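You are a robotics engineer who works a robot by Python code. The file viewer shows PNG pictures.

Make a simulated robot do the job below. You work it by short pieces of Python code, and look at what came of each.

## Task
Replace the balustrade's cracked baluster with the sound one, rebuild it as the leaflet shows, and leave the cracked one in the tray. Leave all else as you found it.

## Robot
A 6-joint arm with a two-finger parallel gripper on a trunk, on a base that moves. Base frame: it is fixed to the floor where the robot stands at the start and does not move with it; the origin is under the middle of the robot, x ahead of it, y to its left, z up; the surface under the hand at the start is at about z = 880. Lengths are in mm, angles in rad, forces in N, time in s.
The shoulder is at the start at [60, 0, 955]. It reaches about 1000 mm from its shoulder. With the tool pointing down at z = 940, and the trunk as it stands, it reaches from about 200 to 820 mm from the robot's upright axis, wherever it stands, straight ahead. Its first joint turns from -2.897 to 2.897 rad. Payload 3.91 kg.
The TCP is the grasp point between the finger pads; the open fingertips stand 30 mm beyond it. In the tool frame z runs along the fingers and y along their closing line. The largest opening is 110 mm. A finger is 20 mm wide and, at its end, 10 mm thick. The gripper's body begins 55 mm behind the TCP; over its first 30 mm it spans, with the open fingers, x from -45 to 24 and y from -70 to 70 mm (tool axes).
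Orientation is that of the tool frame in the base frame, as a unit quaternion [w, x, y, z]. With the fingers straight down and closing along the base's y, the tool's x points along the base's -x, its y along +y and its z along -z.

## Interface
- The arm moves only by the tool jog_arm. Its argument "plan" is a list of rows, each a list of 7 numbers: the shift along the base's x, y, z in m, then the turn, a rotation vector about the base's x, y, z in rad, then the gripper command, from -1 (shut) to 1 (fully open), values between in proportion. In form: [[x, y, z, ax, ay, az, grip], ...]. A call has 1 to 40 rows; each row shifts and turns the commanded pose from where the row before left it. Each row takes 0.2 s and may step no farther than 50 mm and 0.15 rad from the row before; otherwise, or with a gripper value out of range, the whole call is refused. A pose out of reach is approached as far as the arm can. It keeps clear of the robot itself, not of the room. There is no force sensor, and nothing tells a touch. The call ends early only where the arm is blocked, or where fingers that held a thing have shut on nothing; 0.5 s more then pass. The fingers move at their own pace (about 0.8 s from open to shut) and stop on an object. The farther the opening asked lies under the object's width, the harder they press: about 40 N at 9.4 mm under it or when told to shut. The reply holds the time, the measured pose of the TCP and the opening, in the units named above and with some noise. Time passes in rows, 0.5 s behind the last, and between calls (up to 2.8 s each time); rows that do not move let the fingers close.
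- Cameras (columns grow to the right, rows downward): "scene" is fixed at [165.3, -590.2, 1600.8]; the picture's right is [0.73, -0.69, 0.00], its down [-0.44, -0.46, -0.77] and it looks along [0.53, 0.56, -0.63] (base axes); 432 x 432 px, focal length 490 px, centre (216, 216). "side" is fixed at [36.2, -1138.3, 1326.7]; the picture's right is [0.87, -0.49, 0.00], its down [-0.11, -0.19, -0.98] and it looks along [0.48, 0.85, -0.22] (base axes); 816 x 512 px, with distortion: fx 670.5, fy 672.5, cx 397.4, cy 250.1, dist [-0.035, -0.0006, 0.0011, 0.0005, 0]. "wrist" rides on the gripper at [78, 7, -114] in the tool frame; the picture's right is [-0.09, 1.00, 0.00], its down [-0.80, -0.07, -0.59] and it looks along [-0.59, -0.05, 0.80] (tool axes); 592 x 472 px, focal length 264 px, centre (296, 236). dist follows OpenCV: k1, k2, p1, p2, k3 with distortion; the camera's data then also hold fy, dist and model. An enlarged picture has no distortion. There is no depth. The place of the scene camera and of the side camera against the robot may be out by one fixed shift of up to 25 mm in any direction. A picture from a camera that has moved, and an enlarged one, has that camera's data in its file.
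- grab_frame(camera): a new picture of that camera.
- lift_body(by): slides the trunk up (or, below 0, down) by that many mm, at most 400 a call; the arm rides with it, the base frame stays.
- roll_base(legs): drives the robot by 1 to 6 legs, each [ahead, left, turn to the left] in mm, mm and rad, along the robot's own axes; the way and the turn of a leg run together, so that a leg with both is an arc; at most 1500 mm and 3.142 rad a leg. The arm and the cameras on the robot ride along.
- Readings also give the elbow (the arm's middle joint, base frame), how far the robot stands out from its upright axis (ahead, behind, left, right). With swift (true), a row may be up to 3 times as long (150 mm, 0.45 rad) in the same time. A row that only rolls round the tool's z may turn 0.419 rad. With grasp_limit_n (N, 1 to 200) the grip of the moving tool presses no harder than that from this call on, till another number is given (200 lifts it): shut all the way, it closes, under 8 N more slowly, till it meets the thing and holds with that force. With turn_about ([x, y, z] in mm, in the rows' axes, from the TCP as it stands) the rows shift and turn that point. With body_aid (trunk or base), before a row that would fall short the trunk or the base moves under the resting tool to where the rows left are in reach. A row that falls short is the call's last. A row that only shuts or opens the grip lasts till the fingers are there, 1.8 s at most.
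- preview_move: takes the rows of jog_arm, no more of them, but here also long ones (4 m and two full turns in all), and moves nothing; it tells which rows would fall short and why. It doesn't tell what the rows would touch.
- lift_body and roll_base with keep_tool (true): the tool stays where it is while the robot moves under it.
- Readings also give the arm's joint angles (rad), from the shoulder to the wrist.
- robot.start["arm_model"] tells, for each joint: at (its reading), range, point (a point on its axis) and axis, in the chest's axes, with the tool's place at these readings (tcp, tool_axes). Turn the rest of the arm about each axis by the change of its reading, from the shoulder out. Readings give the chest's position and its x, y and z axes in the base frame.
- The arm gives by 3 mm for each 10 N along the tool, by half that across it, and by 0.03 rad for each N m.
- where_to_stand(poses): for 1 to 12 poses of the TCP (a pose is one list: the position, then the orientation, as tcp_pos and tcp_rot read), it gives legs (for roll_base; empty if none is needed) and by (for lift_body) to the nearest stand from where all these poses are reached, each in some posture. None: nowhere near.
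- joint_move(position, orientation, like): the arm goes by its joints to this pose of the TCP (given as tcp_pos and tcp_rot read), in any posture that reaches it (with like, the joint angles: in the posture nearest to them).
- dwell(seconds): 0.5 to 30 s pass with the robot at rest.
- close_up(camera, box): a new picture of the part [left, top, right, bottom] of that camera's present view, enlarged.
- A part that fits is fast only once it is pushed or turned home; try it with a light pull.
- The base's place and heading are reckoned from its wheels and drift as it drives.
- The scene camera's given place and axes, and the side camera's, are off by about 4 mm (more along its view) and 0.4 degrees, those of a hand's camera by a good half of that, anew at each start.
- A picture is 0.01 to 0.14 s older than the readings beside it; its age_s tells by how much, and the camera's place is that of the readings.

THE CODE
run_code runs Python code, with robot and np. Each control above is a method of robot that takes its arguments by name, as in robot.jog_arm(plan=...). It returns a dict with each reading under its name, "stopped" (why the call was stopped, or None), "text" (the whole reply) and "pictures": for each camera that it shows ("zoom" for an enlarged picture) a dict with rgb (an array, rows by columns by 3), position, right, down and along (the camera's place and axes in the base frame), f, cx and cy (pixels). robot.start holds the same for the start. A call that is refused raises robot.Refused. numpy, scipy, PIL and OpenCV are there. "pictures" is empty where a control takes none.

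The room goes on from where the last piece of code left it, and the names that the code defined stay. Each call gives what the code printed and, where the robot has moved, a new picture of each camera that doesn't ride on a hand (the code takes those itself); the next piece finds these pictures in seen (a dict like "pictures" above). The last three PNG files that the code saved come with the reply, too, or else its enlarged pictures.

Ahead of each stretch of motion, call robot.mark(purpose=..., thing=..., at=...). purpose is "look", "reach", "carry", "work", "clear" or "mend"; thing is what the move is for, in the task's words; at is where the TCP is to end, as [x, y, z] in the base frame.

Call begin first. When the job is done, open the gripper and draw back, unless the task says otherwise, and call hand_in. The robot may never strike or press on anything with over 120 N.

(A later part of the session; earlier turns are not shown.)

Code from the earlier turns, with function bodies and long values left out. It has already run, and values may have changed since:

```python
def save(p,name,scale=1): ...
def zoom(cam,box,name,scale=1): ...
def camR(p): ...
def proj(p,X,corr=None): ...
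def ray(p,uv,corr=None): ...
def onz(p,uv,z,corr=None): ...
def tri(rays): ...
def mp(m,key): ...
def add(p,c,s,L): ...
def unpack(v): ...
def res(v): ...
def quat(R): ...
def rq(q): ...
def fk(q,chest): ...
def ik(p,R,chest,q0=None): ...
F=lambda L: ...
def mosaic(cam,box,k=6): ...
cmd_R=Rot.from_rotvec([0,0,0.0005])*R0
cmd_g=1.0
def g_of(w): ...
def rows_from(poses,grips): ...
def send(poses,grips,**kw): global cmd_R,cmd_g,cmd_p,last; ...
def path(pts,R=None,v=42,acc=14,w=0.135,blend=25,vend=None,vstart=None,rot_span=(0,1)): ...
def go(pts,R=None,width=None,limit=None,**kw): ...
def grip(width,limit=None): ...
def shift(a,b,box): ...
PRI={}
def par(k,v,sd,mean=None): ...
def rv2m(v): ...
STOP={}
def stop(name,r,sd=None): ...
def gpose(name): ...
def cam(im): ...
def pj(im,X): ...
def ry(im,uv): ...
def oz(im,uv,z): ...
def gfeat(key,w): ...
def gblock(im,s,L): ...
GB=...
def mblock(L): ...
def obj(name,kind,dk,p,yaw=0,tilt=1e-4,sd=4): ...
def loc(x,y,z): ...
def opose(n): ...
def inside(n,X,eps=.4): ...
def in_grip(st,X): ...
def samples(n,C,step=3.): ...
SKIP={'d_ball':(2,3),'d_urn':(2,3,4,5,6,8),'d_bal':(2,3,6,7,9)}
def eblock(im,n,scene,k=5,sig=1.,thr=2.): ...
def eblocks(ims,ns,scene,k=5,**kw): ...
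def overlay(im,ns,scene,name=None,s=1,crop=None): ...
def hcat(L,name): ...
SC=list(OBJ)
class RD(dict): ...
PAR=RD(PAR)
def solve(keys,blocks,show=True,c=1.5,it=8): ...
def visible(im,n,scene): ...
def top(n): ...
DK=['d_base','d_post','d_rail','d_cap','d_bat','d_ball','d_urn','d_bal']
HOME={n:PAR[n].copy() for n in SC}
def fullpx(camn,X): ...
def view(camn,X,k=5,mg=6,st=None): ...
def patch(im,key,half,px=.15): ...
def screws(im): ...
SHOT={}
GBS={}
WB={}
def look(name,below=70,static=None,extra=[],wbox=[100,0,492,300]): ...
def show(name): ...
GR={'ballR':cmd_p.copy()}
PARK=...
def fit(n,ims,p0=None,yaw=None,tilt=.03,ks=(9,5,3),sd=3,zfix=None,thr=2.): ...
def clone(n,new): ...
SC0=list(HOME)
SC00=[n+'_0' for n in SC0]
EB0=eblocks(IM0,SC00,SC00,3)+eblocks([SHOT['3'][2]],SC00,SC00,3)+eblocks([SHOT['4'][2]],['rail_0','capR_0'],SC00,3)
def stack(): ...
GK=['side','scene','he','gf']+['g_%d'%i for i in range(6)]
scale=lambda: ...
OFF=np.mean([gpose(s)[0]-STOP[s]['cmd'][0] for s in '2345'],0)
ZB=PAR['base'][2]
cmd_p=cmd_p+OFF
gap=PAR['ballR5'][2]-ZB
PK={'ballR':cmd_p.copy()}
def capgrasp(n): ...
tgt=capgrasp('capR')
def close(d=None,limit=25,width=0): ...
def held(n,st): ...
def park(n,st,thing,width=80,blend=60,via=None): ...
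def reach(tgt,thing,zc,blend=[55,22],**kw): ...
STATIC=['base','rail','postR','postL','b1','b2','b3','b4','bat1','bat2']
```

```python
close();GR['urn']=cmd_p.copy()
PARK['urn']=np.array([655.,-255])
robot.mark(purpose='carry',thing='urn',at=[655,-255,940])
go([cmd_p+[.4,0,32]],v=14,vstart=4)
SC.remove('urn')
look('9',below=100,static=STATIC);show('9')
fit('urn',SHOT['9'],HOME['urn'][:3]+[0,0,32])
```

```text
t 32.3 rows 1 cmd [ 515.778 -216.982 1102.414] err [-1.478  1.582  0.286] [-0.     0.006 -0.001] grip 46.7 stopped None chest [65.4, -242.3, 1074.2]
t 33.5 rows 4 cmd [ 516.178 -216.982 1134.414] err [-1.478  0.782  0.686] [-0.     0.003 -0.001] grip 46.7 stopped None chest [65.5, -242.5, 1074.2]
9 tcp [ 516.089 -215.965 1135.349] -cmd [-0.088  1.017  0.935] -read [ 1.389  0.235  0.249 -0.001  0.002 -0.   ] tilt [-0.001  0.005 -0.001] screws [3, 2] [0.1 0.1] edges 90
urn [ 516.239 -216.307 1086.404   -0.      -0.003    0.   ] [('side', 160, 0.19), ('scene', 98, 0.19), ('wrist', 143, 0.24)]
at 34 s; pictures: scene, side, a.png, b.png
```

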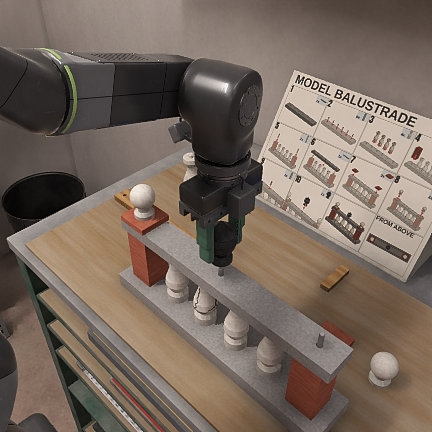

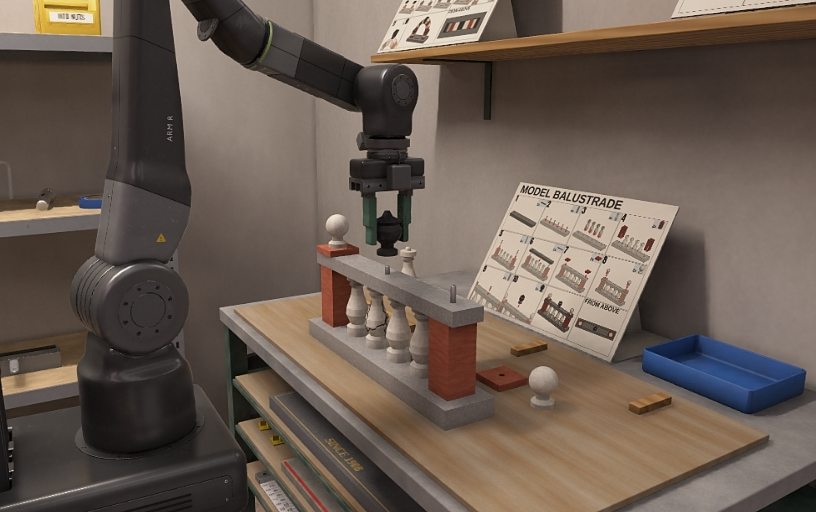

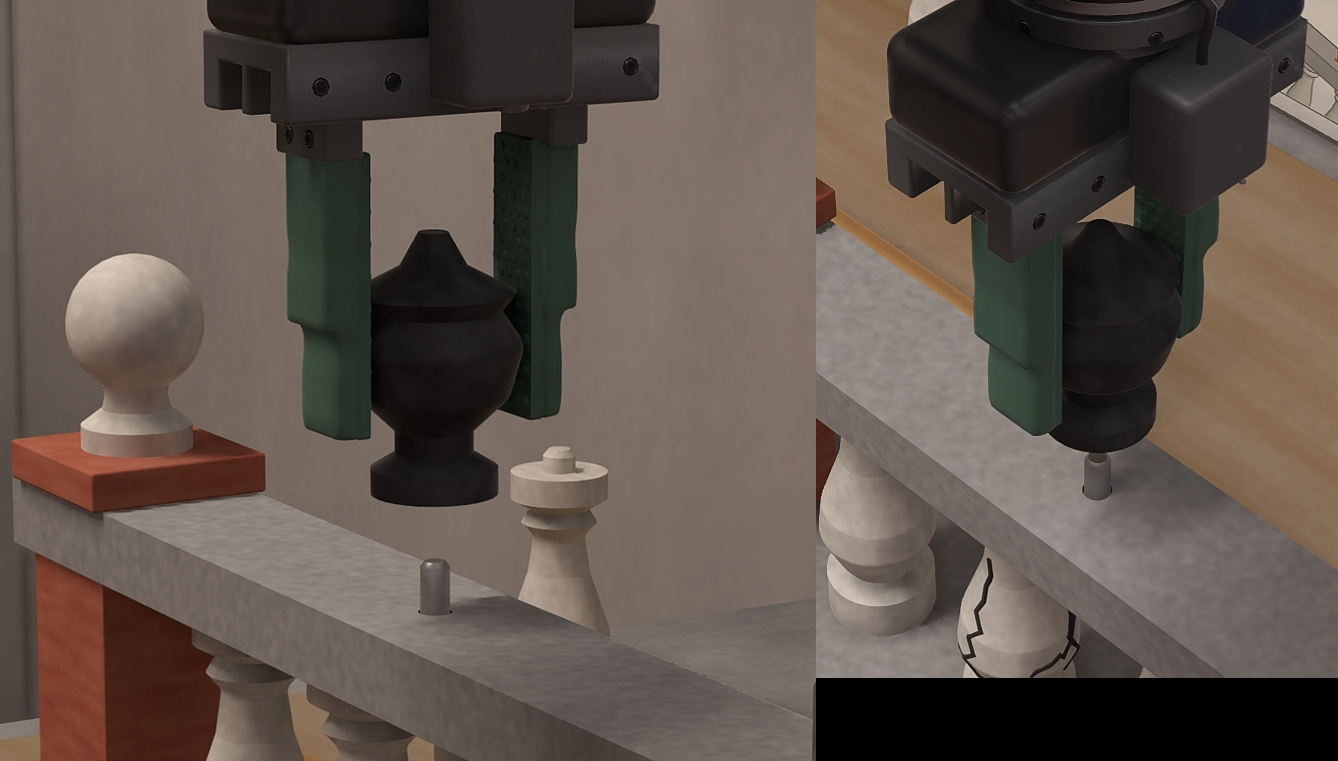

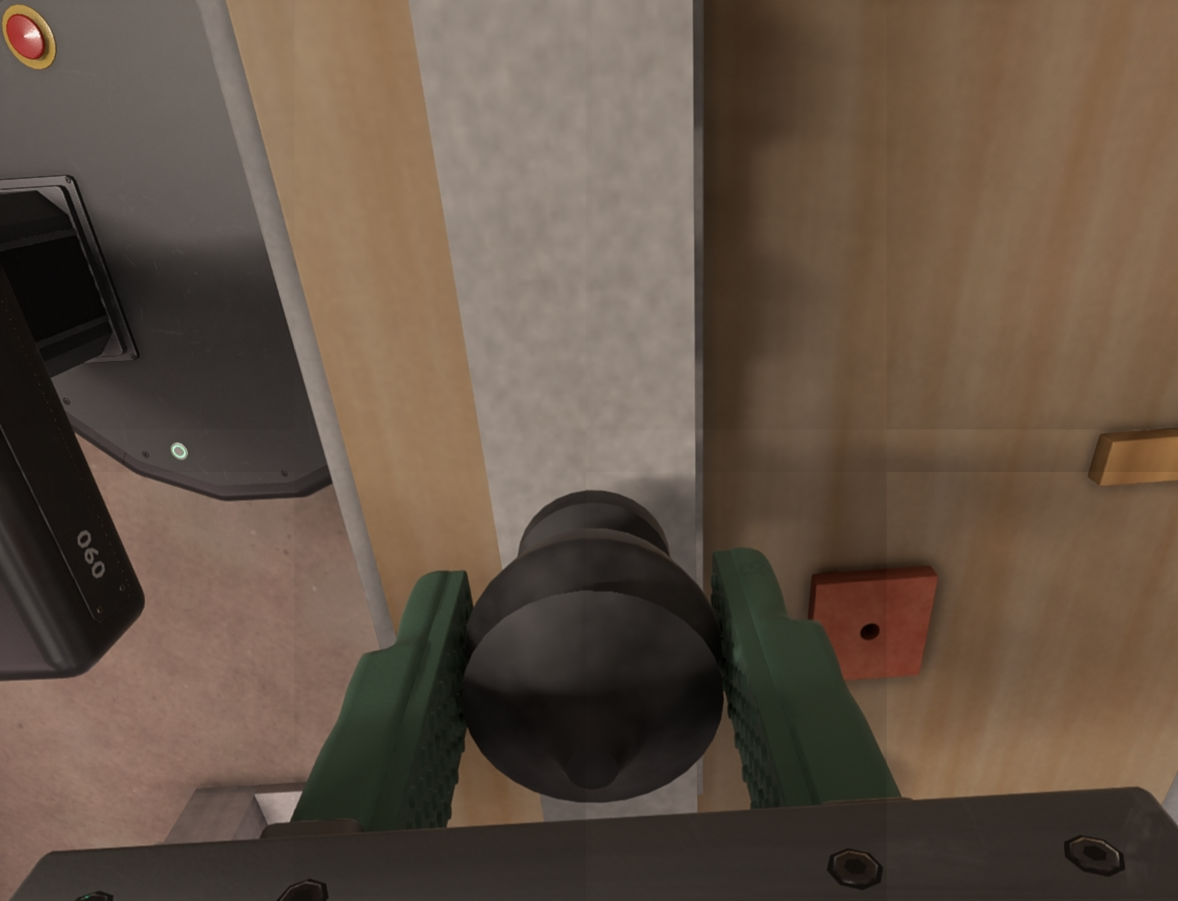

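```python
park('urn','9','urn')
reach(PAR['ballL'][:3]+[0,-.5,48],'left ball',1174,blend=[70,25])
look('10',static=STATIC+['capL','ballL']);show('10')
print(PAR['ballL'])
```

```text
t 36.6 rows 14 cmd [ 655.    -255.     940.531] err [ 0.7   -1.    -0.231] [0.001 0.001 0.002] grip 46.7 stopped None chest [65.7, -242.6, 1075.0]
t 37.3 rows 1 cmd [ 655.    -255.     940.531] err [ 0.     0.    -0.231] [0.001 0.001 0.002] grip 80.0 stopped None chest [65.6, -242.6, 1075.0]
t 41.2 rows 17 cmd [ 510.457  -37.046 1113.804] err [ 0.843 -1.354  0.596] [0.001 0.001 0.002] grip 80.0 stopped None chest [65.1, -240.6, 1075.0]
10 tcp [ 510.142  -37.066 1113.892] -cmd [-0.315 -0.02   0.088] -read [-1.158  1.334 -0.508 -0.002  0.002 -0.003] tilt [-0.     0.003 -0.001] screws [3, 2] [0.3 0.3] edges 434
[ 510.457  -36.546 1065.804    0.       0.       0.   ]
at 41 s; pictures: scene, side, a.png, b.png
```

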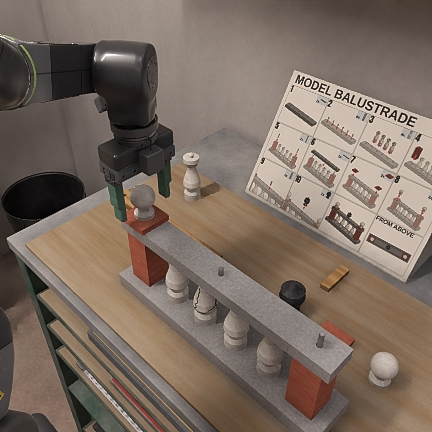

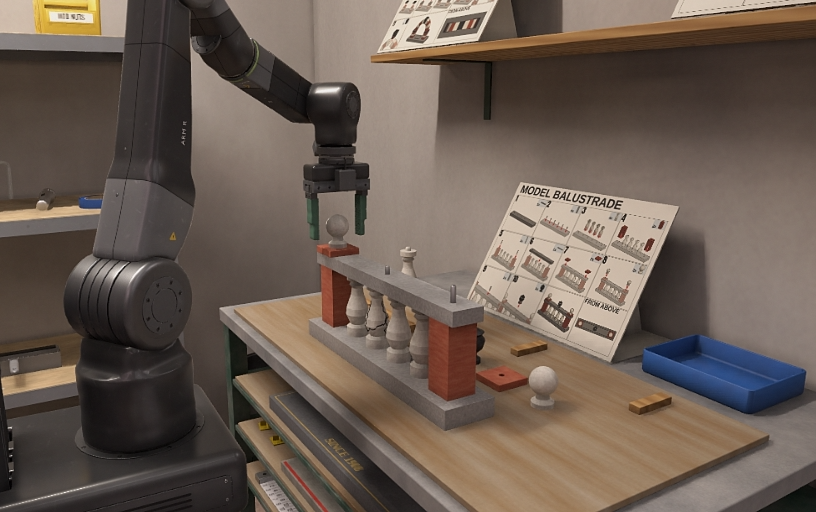

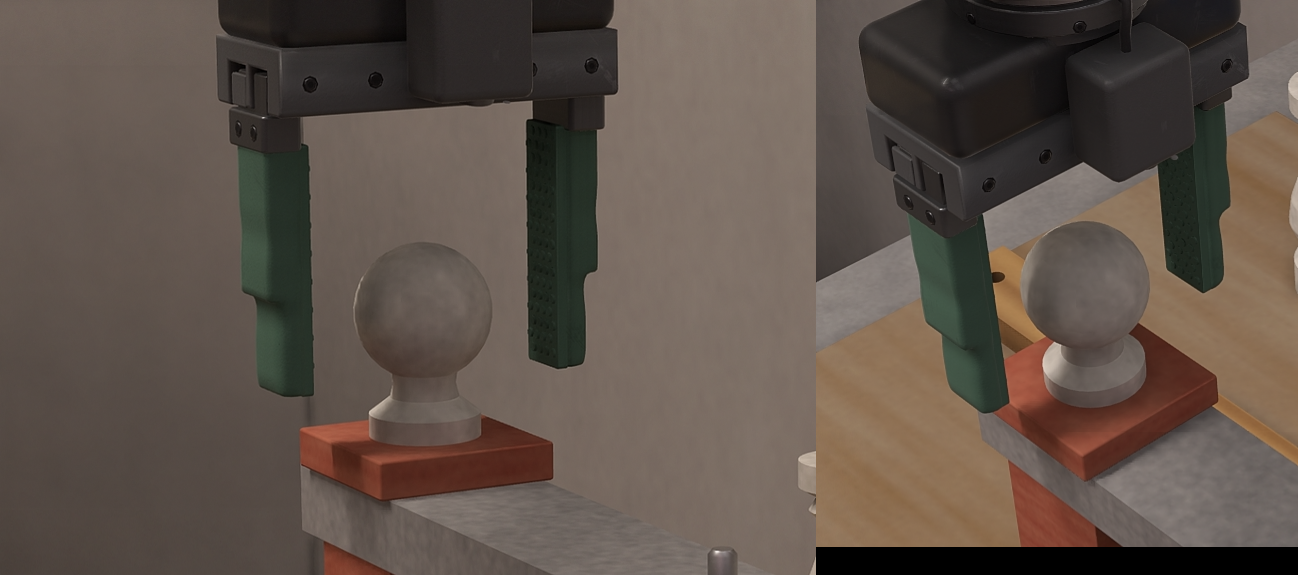

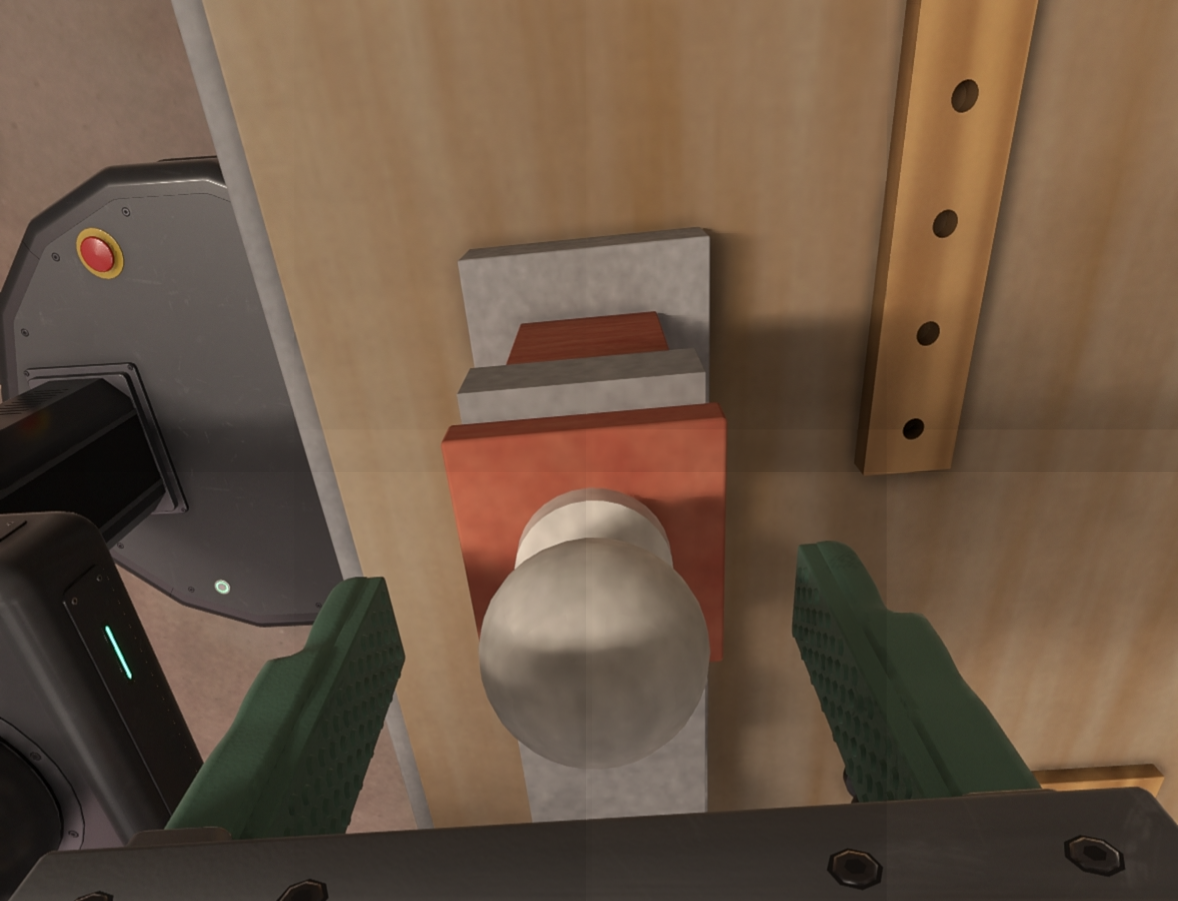

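```python
print('rack',oz(SHOT['10'][2],(951,468),ZB+16),oz(SHOT['10'][2],(855,463),ZB))
close();GR['ballL']=cmd_p.copy()
PARK['ballL']=np.array([718.,-35]);PARK['capL']=np.array([695.,-135])
robot.mark(purpose='carry',thing='left ball',at=[718,-35,940])
go([cmd_p+[.3,0,31]],v=14,vstart=4)
SC.remove('ballL')
look('11',below=100,static=STATIC);show('11')
fit('ballL',SHOT['11'],HOME['ballL'][:3]+[0,0,31])
```

```text
rack [653.878 -78.784 907.986] [619.676 -80.542 891.986]
t 43.1 rows 1 cmd [ 510.457  -37.046 1113.804] err [ 0.643 -1.154  1.096] [-0.     0.003  0.002] grip 40.9 stopped None chest [65.0, -240.6, 1075.1]
t 44.4 rows 4 cmd [ 510.757  -37.046 1144.804] err [-1.057  1.546  1.096] [-0.     0.003  0.002] grip 40.9 stopped None chest [65.1, -240.6, 1075.0]
11 tcp [ 509.099  -35.873 1145.368] -cmd [-1.657  1.172  0.563] -read [-0.601 -0.373 -0.532 -0.    -0.    -0.003] tilt [-0.     0.003 -0.001] screws [3, 2] [0.4 0.3] edges 286
ballL [ 509.25   -35.701 1096.726    0.002   -0.004    0.   ] [('side', 111, 0.13), ('scene', 91, 0.1), ('wrist', 102, 0.18)]
at 44 s; pictures: scene, side, a.png, b.png
```

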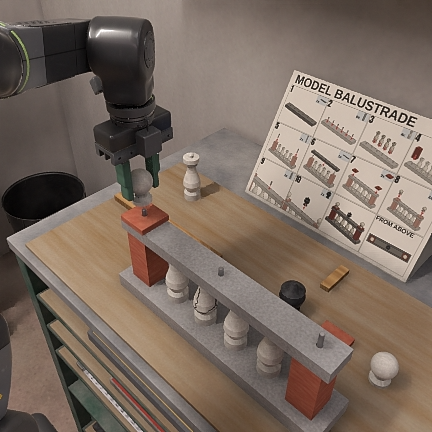

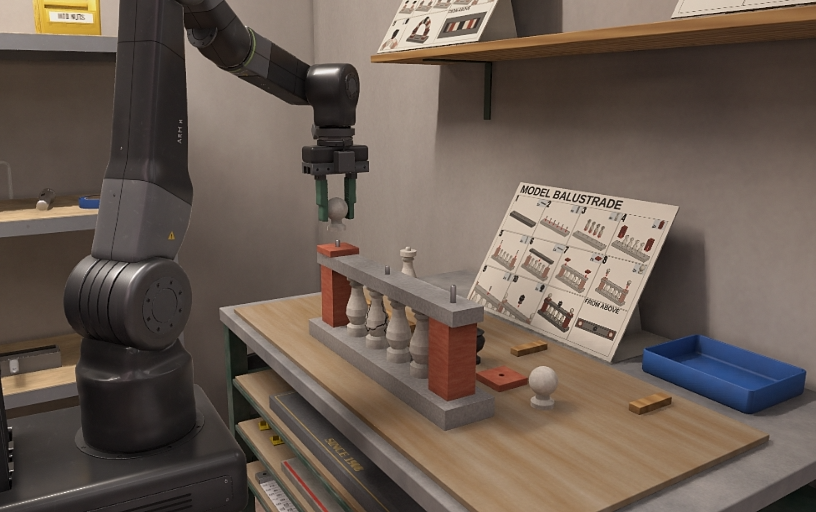

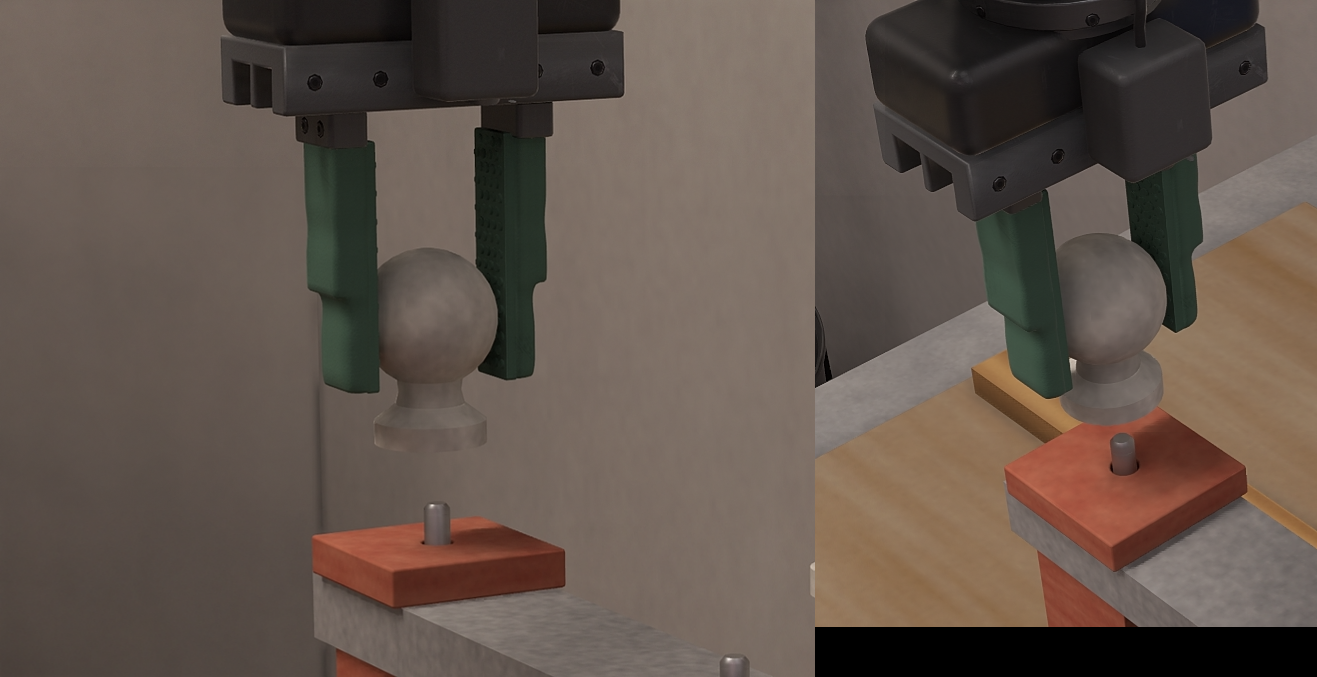

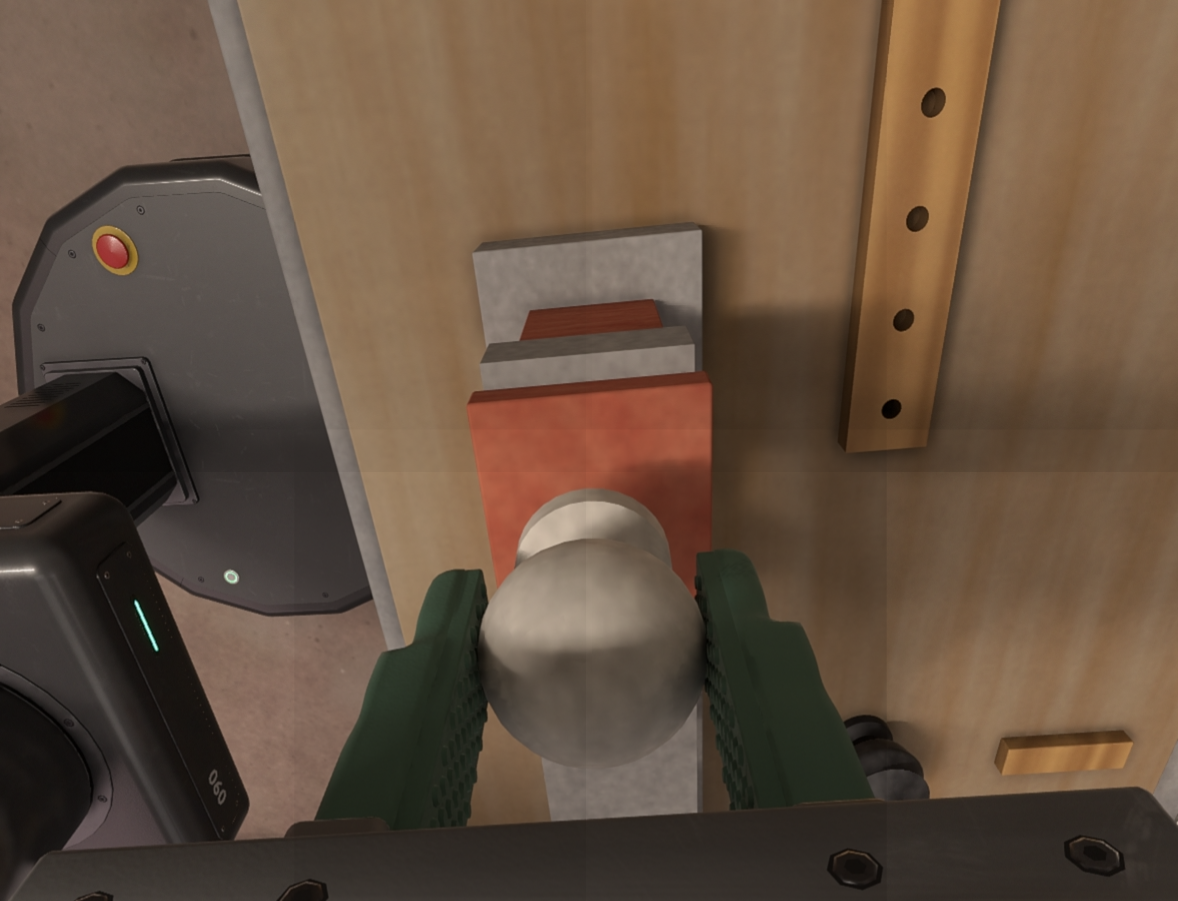

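```python
park('ballL','11','left ball',blend=90)
reach(capgrasp('capL')+[0,0,-.6],'left cap',1135,blend=[90,22])
look('12',static=STATIC+['capL']);show('12')
print(PAR['capL'])
```

```text
t 48.3 rows 16 cmd [718.    -35.    940.228] err [1.4   0.5   0.972] [0.001 0.001 0.002] grip 40.9 stopped None chest [65.5, -240.9, 1074.2]
t 49.1 rows 1 cmd [718.    -35.    940.228] err [ 0.5   -1.1    0.172] [-0.     0.003  0.002] grip 79.6 stopped None chest [65.4, -241.0, 1074.2]
t 52.6 rows 15 cmd [ 510.379  -36.637 1085.135] err [-1.679 -0.063 -0.035] [-0.     0.003  0.002] grip 79.6 stopped None chest [64.3, -241.3, 1074.1]
12 tcp [ 508.954  -37.233 1085.735] -cmd [-1.425 -0.596  0.599] -read [ 0.254 -0.533  0.635 -0.001  0.001 -0.003] tilt [-0.001  0.004 -0.001] screws [3, 2] [0.4 0.1] edges 297
[ 510.379  -36.637 1054.235    0.       0.       0.03 ]
at 53 s; pictures: scene, side, a.png, b.png
```

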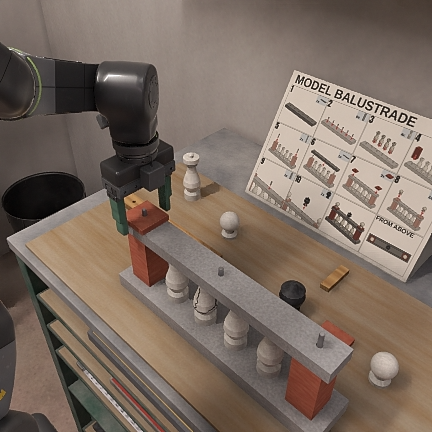

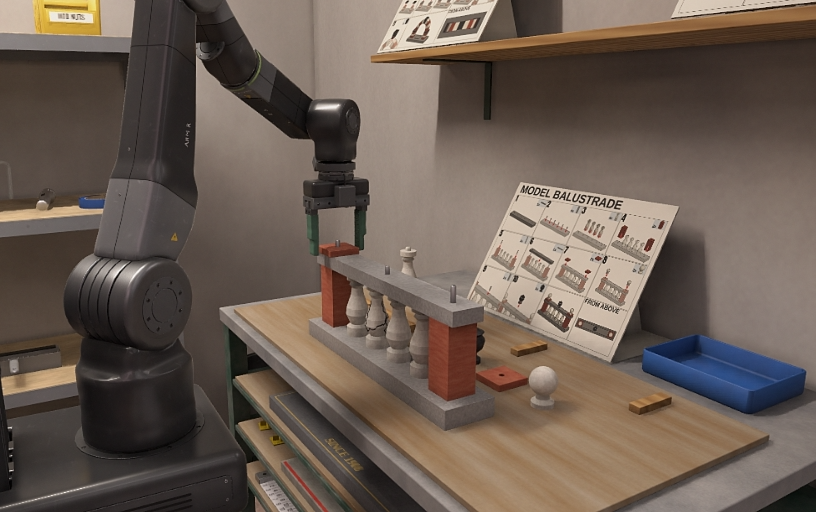

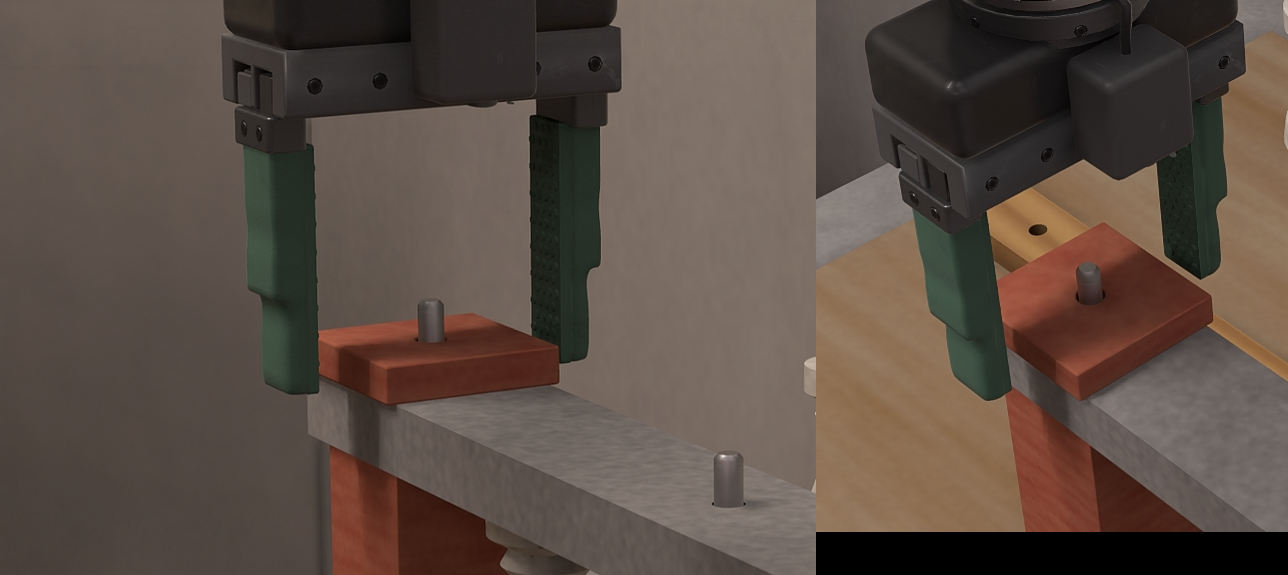

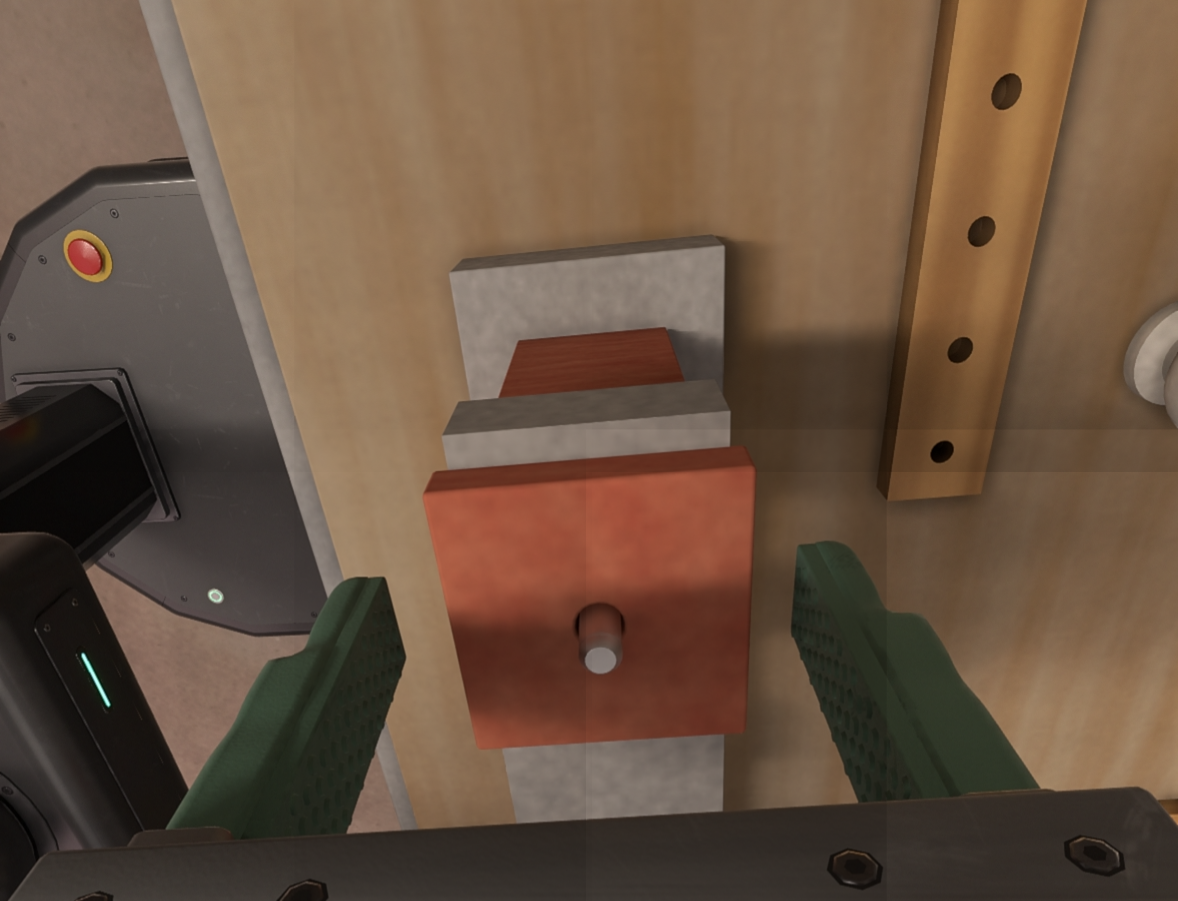

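```python
close([1.4,0,0]);GR['capL']=cmd_p.copy()
robot.mark(purpose='carry',thing='left cap',at=[695,-135,924])
go([cmd_p+[0,-.4,42]],v=14,vstart=4)
SC.remove('capL')
look('13',below=90,static=STATIC);show('13')
fit('capL',SHOT['13'],HOME['capL'][:3]+[0,0,42])
```

```text
t 54.0 rows 2 cmd [ 511.779  -36.637 1085.135] err [-0.579 -1.263  0.765] [0.003 0.    0.002] grip 57.4 stopped None chest [64.3, -241.3, 1074.1]
t 56.0 rows 5 cmd [ 511.779  -37.037 1127.135] err [0.221 2.037 0.265] [0.003 0.    0.002] grip 57.3 stopped None chest [64.4, -241.2, 1074.1]
13 tcp [ 511.755  -35.832 1127.357] -cmd [-0.023  1.206  0.221] -read [-0.245 -0.832 -0.043 -0.     0.002 -0.003] tilt [ 0.002  0.002 -0.001] screws [3, 2] [0.3 0.3] edges 260
capL [ 511.73   -34.947 1095.541    0.008   -0.006    0.033] [('side', 80, 0.48), ('scene', 76, 0.3), ('wrist', 83, 0.48)]
at 56 s; pictures: scene, side, a.png, b.png
```

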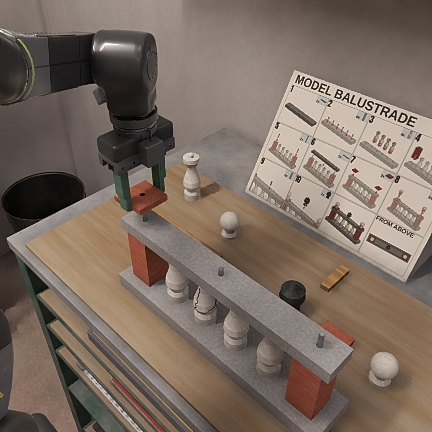

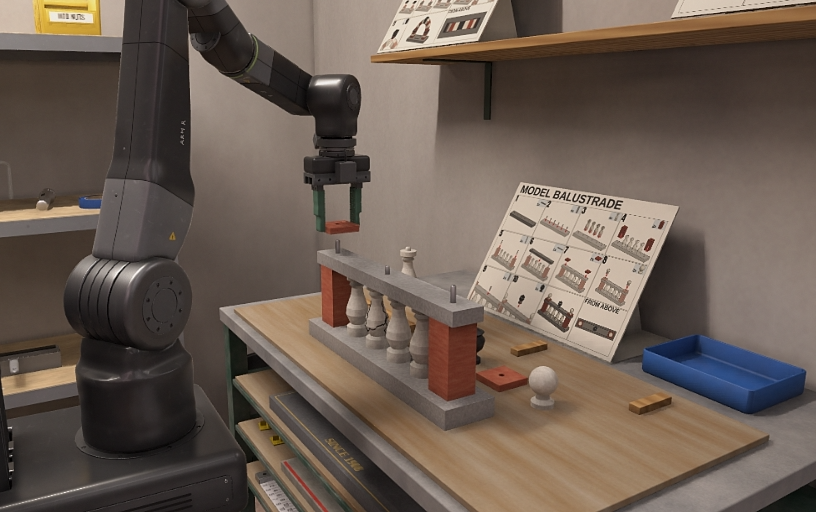

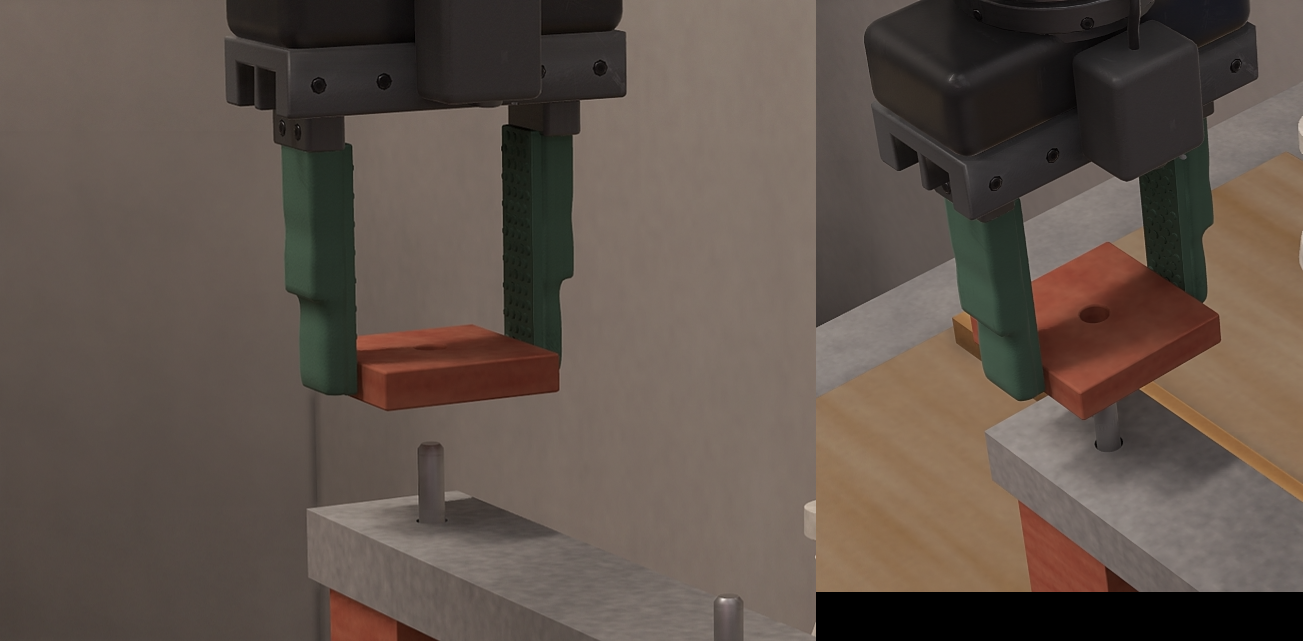

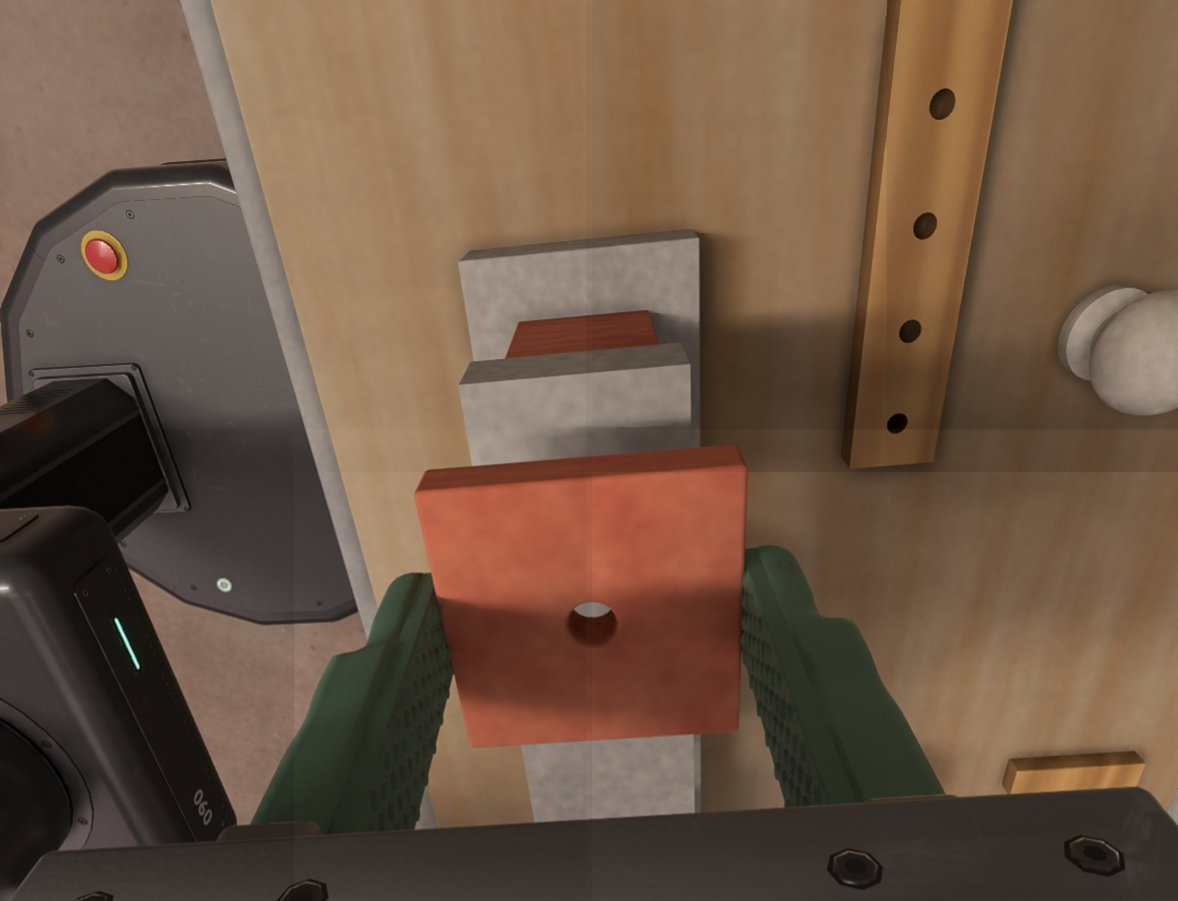

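```python
park('capL','13','left cap',blend=90)
reach(PAR['rail'][:3]+[0,-.4,24.6],'rail',1122,blend=[80,25])
look('14',static=STATIC,extra=[HOME['capL'][:3]+[0,40,30],HOME['capR'][:3]+[30,-40,-30]]);show('14')
print(PAR['rail'])
par('d_pin',[4,0,4,21.5,2.6,24],[.5,.01,.5,2,.5,2]);par('d_pinU',[4,0,4,11.5,2.6,14],[.5,.01,.5,2,.5,2])
SKIP['d_pin']=(0,1);SKIP['d_pinU']=(0,1)
obj('pinR','lathe','d_pin',HOME['capR'][:3]);obj('pinL','lathe','d_pin',HOME['capL'][:3]);obj('pinU','lathe','d_pinU',HOME['urn'][:3])
for n in ['pinR','pinL','pinU']: PRI[n][1][2]=.1
for k in (8,3): solve(['pinR','pinL','pinU','d_pin','d_pinU'],eblocks(SHOT['14'],['pinR','pinL','pinU'],SC,k),show=k==3)
```

```text
t 59.7 rows 16 cmd [ 695.    -135.     923.402] err [-0.4   -0.7    0.598] [-0.001 -0.001 -0.001] grip 57.3 stopped None chest [64.9, -241.1, 1074.6]
t 60.4 rows 1 cmd [ 695.    -135.     923.402] err [-0.1   -1.     0.798] [-0.001  0.001 -0.001] grip 80.4 stopped None chest [64.9, -241.1, 1074.6]
t 63.8 rows 15 cmd [ 516.205 -216.97  1056.552] err [-0.405 -1.63   0.348] [-0.001  0.001 -0.001] grip 80.4 stopped None chest [63.2, -240.3, 1073.6]
14 tcp [ 515.187 -217.899 1057.901] -cmd [-1.018 -0.929  1.348] -read [-0.613  0.701  1.001 -0.    -0.     0.   ] tilt [-0.002  0.001 -0.001] screws [3, 2] [0.2 0.2] edges 22
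[ 516.205 -216.57  1031.952    0.       0.       0.032]
median res 0.15 296
pinR [ 521.9   -396.491 1054.271    0.       0.       0.   ] +- [0.07 0.06 0.09]
pinL [ 510.388  -36.616 1054.179    0.       0.       0.   ] +- [0.11 0.19 0.09]
pinU [ 516.213 -216.459 1053.915    0.       0.       0.   ] +- [0.03 0.05 0.1 ]
d_pin [ 3.982 -0.     3.992 21.905  2.767 23.668] +- [0.05 0.01 0.05]
d_pinU [ 4.082  0.     3.975 11.872  2.801 13.955] +- [0.08 0.01 0.08]
at 64 s; pictures: scene, side, b.png
```

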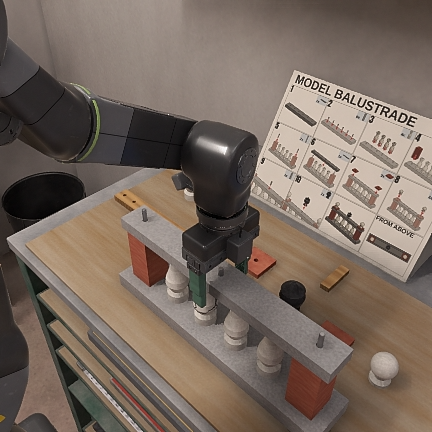

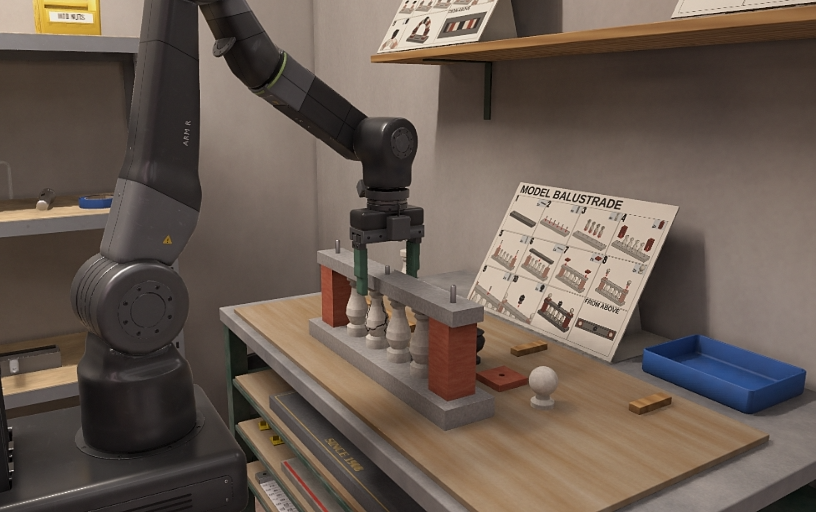

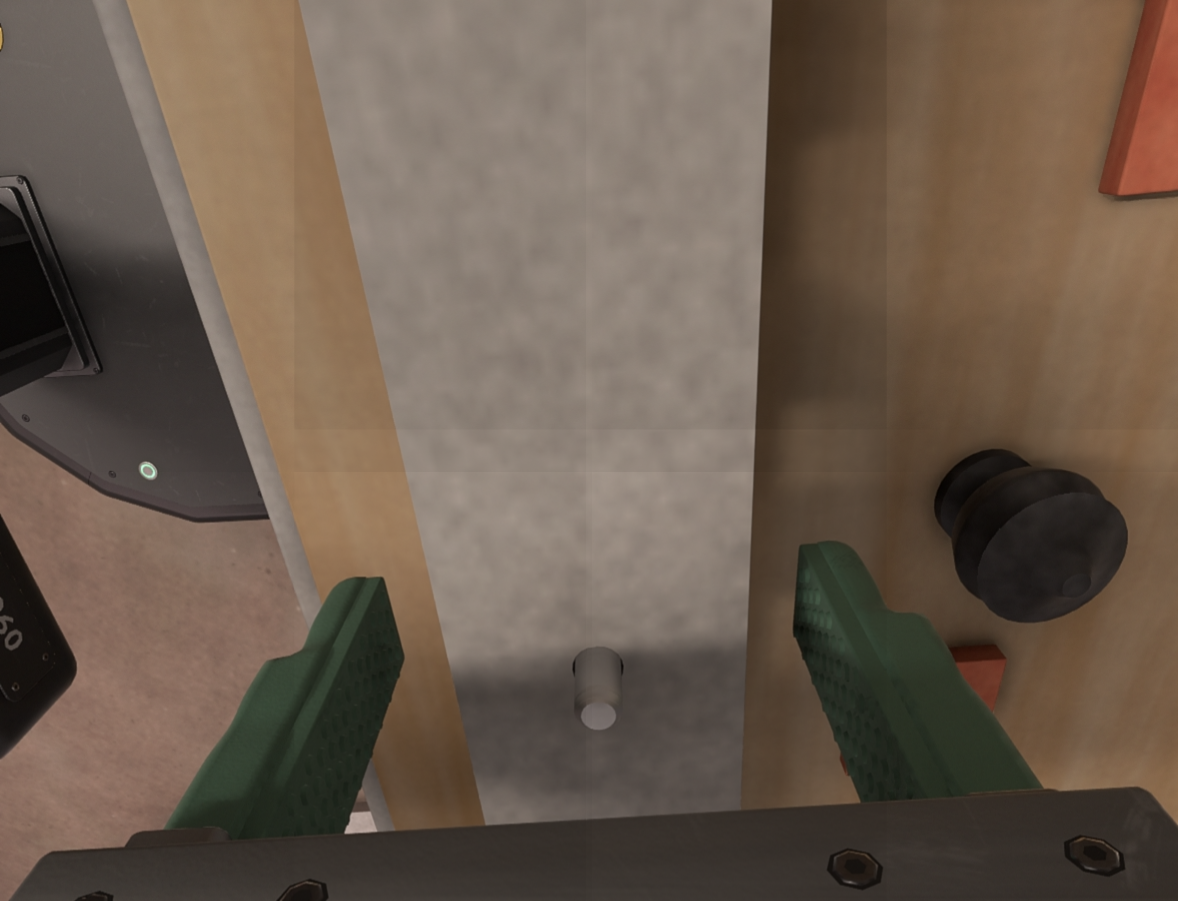

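```python
close([.9,1.0,-.5],limit=60);GR['rail']=cmd_p.copy()
BAT=(PAR['bat1'][:3]+PAR['bat2'][:3])/2;print(BAT)
robot.mark(purpose='carry',thing='rail',at=[float(BAT[0]),float(BAT[1]),930])
go([cmd_p+[0,-.3,20]],v=7,vstart=2)
SC.remove('rail');STATIC.remove('rail')
EX=[HOME['capL'][:3]+[-30,40,70],HOME['capR'][:3]+[30,-40,-50],HOME['capR'][:3]+[30,-40,70]]
look('15',static=STATIC,extra=EX)
fit('rail',SHOT['15'],HOME['rail'][:3]+[0,0,18])
save(SHOT['15'][0],'a.png');save(SHOT['15'][1],'b.png')
```

```text
t 65.4 rows 2 cmd [ 517.105 -215.97  1056.052] err [ 0.695 -0.53   1.848] [-0.003 -0.    -0.001] grip 51.7 stopped None chest [63.1, -240.1, 1073.6]
[ 777.017 -398.267  891.93 ]
t 67.1 rows 4 cmd [ 517.105 -216.27  1076.052] err [ 1.295 -0.63  -1.552] [-0.001  0.001 -0.001] grip 51.7 stopped None chest [66.1, -241.2, 1074.2]
15 tcp [ 518.883 -216.11  1075.908] -cmd [ 1.778  0.161 -0.144] -read [ 0.483  0.79   1.408 -0.002  0.002 -0.002] tilt [-0.004  0.003 -0.003] screws [3, 2] [2.8 1.6] edges 63
rail [ 517.994 -216.385 1050.853   -0.       0.001    0.032] [('side', 175, 0.14), ('scene', 174, 0.09)]
at 67 s; pictures: scene, side, a.png, b.png
```

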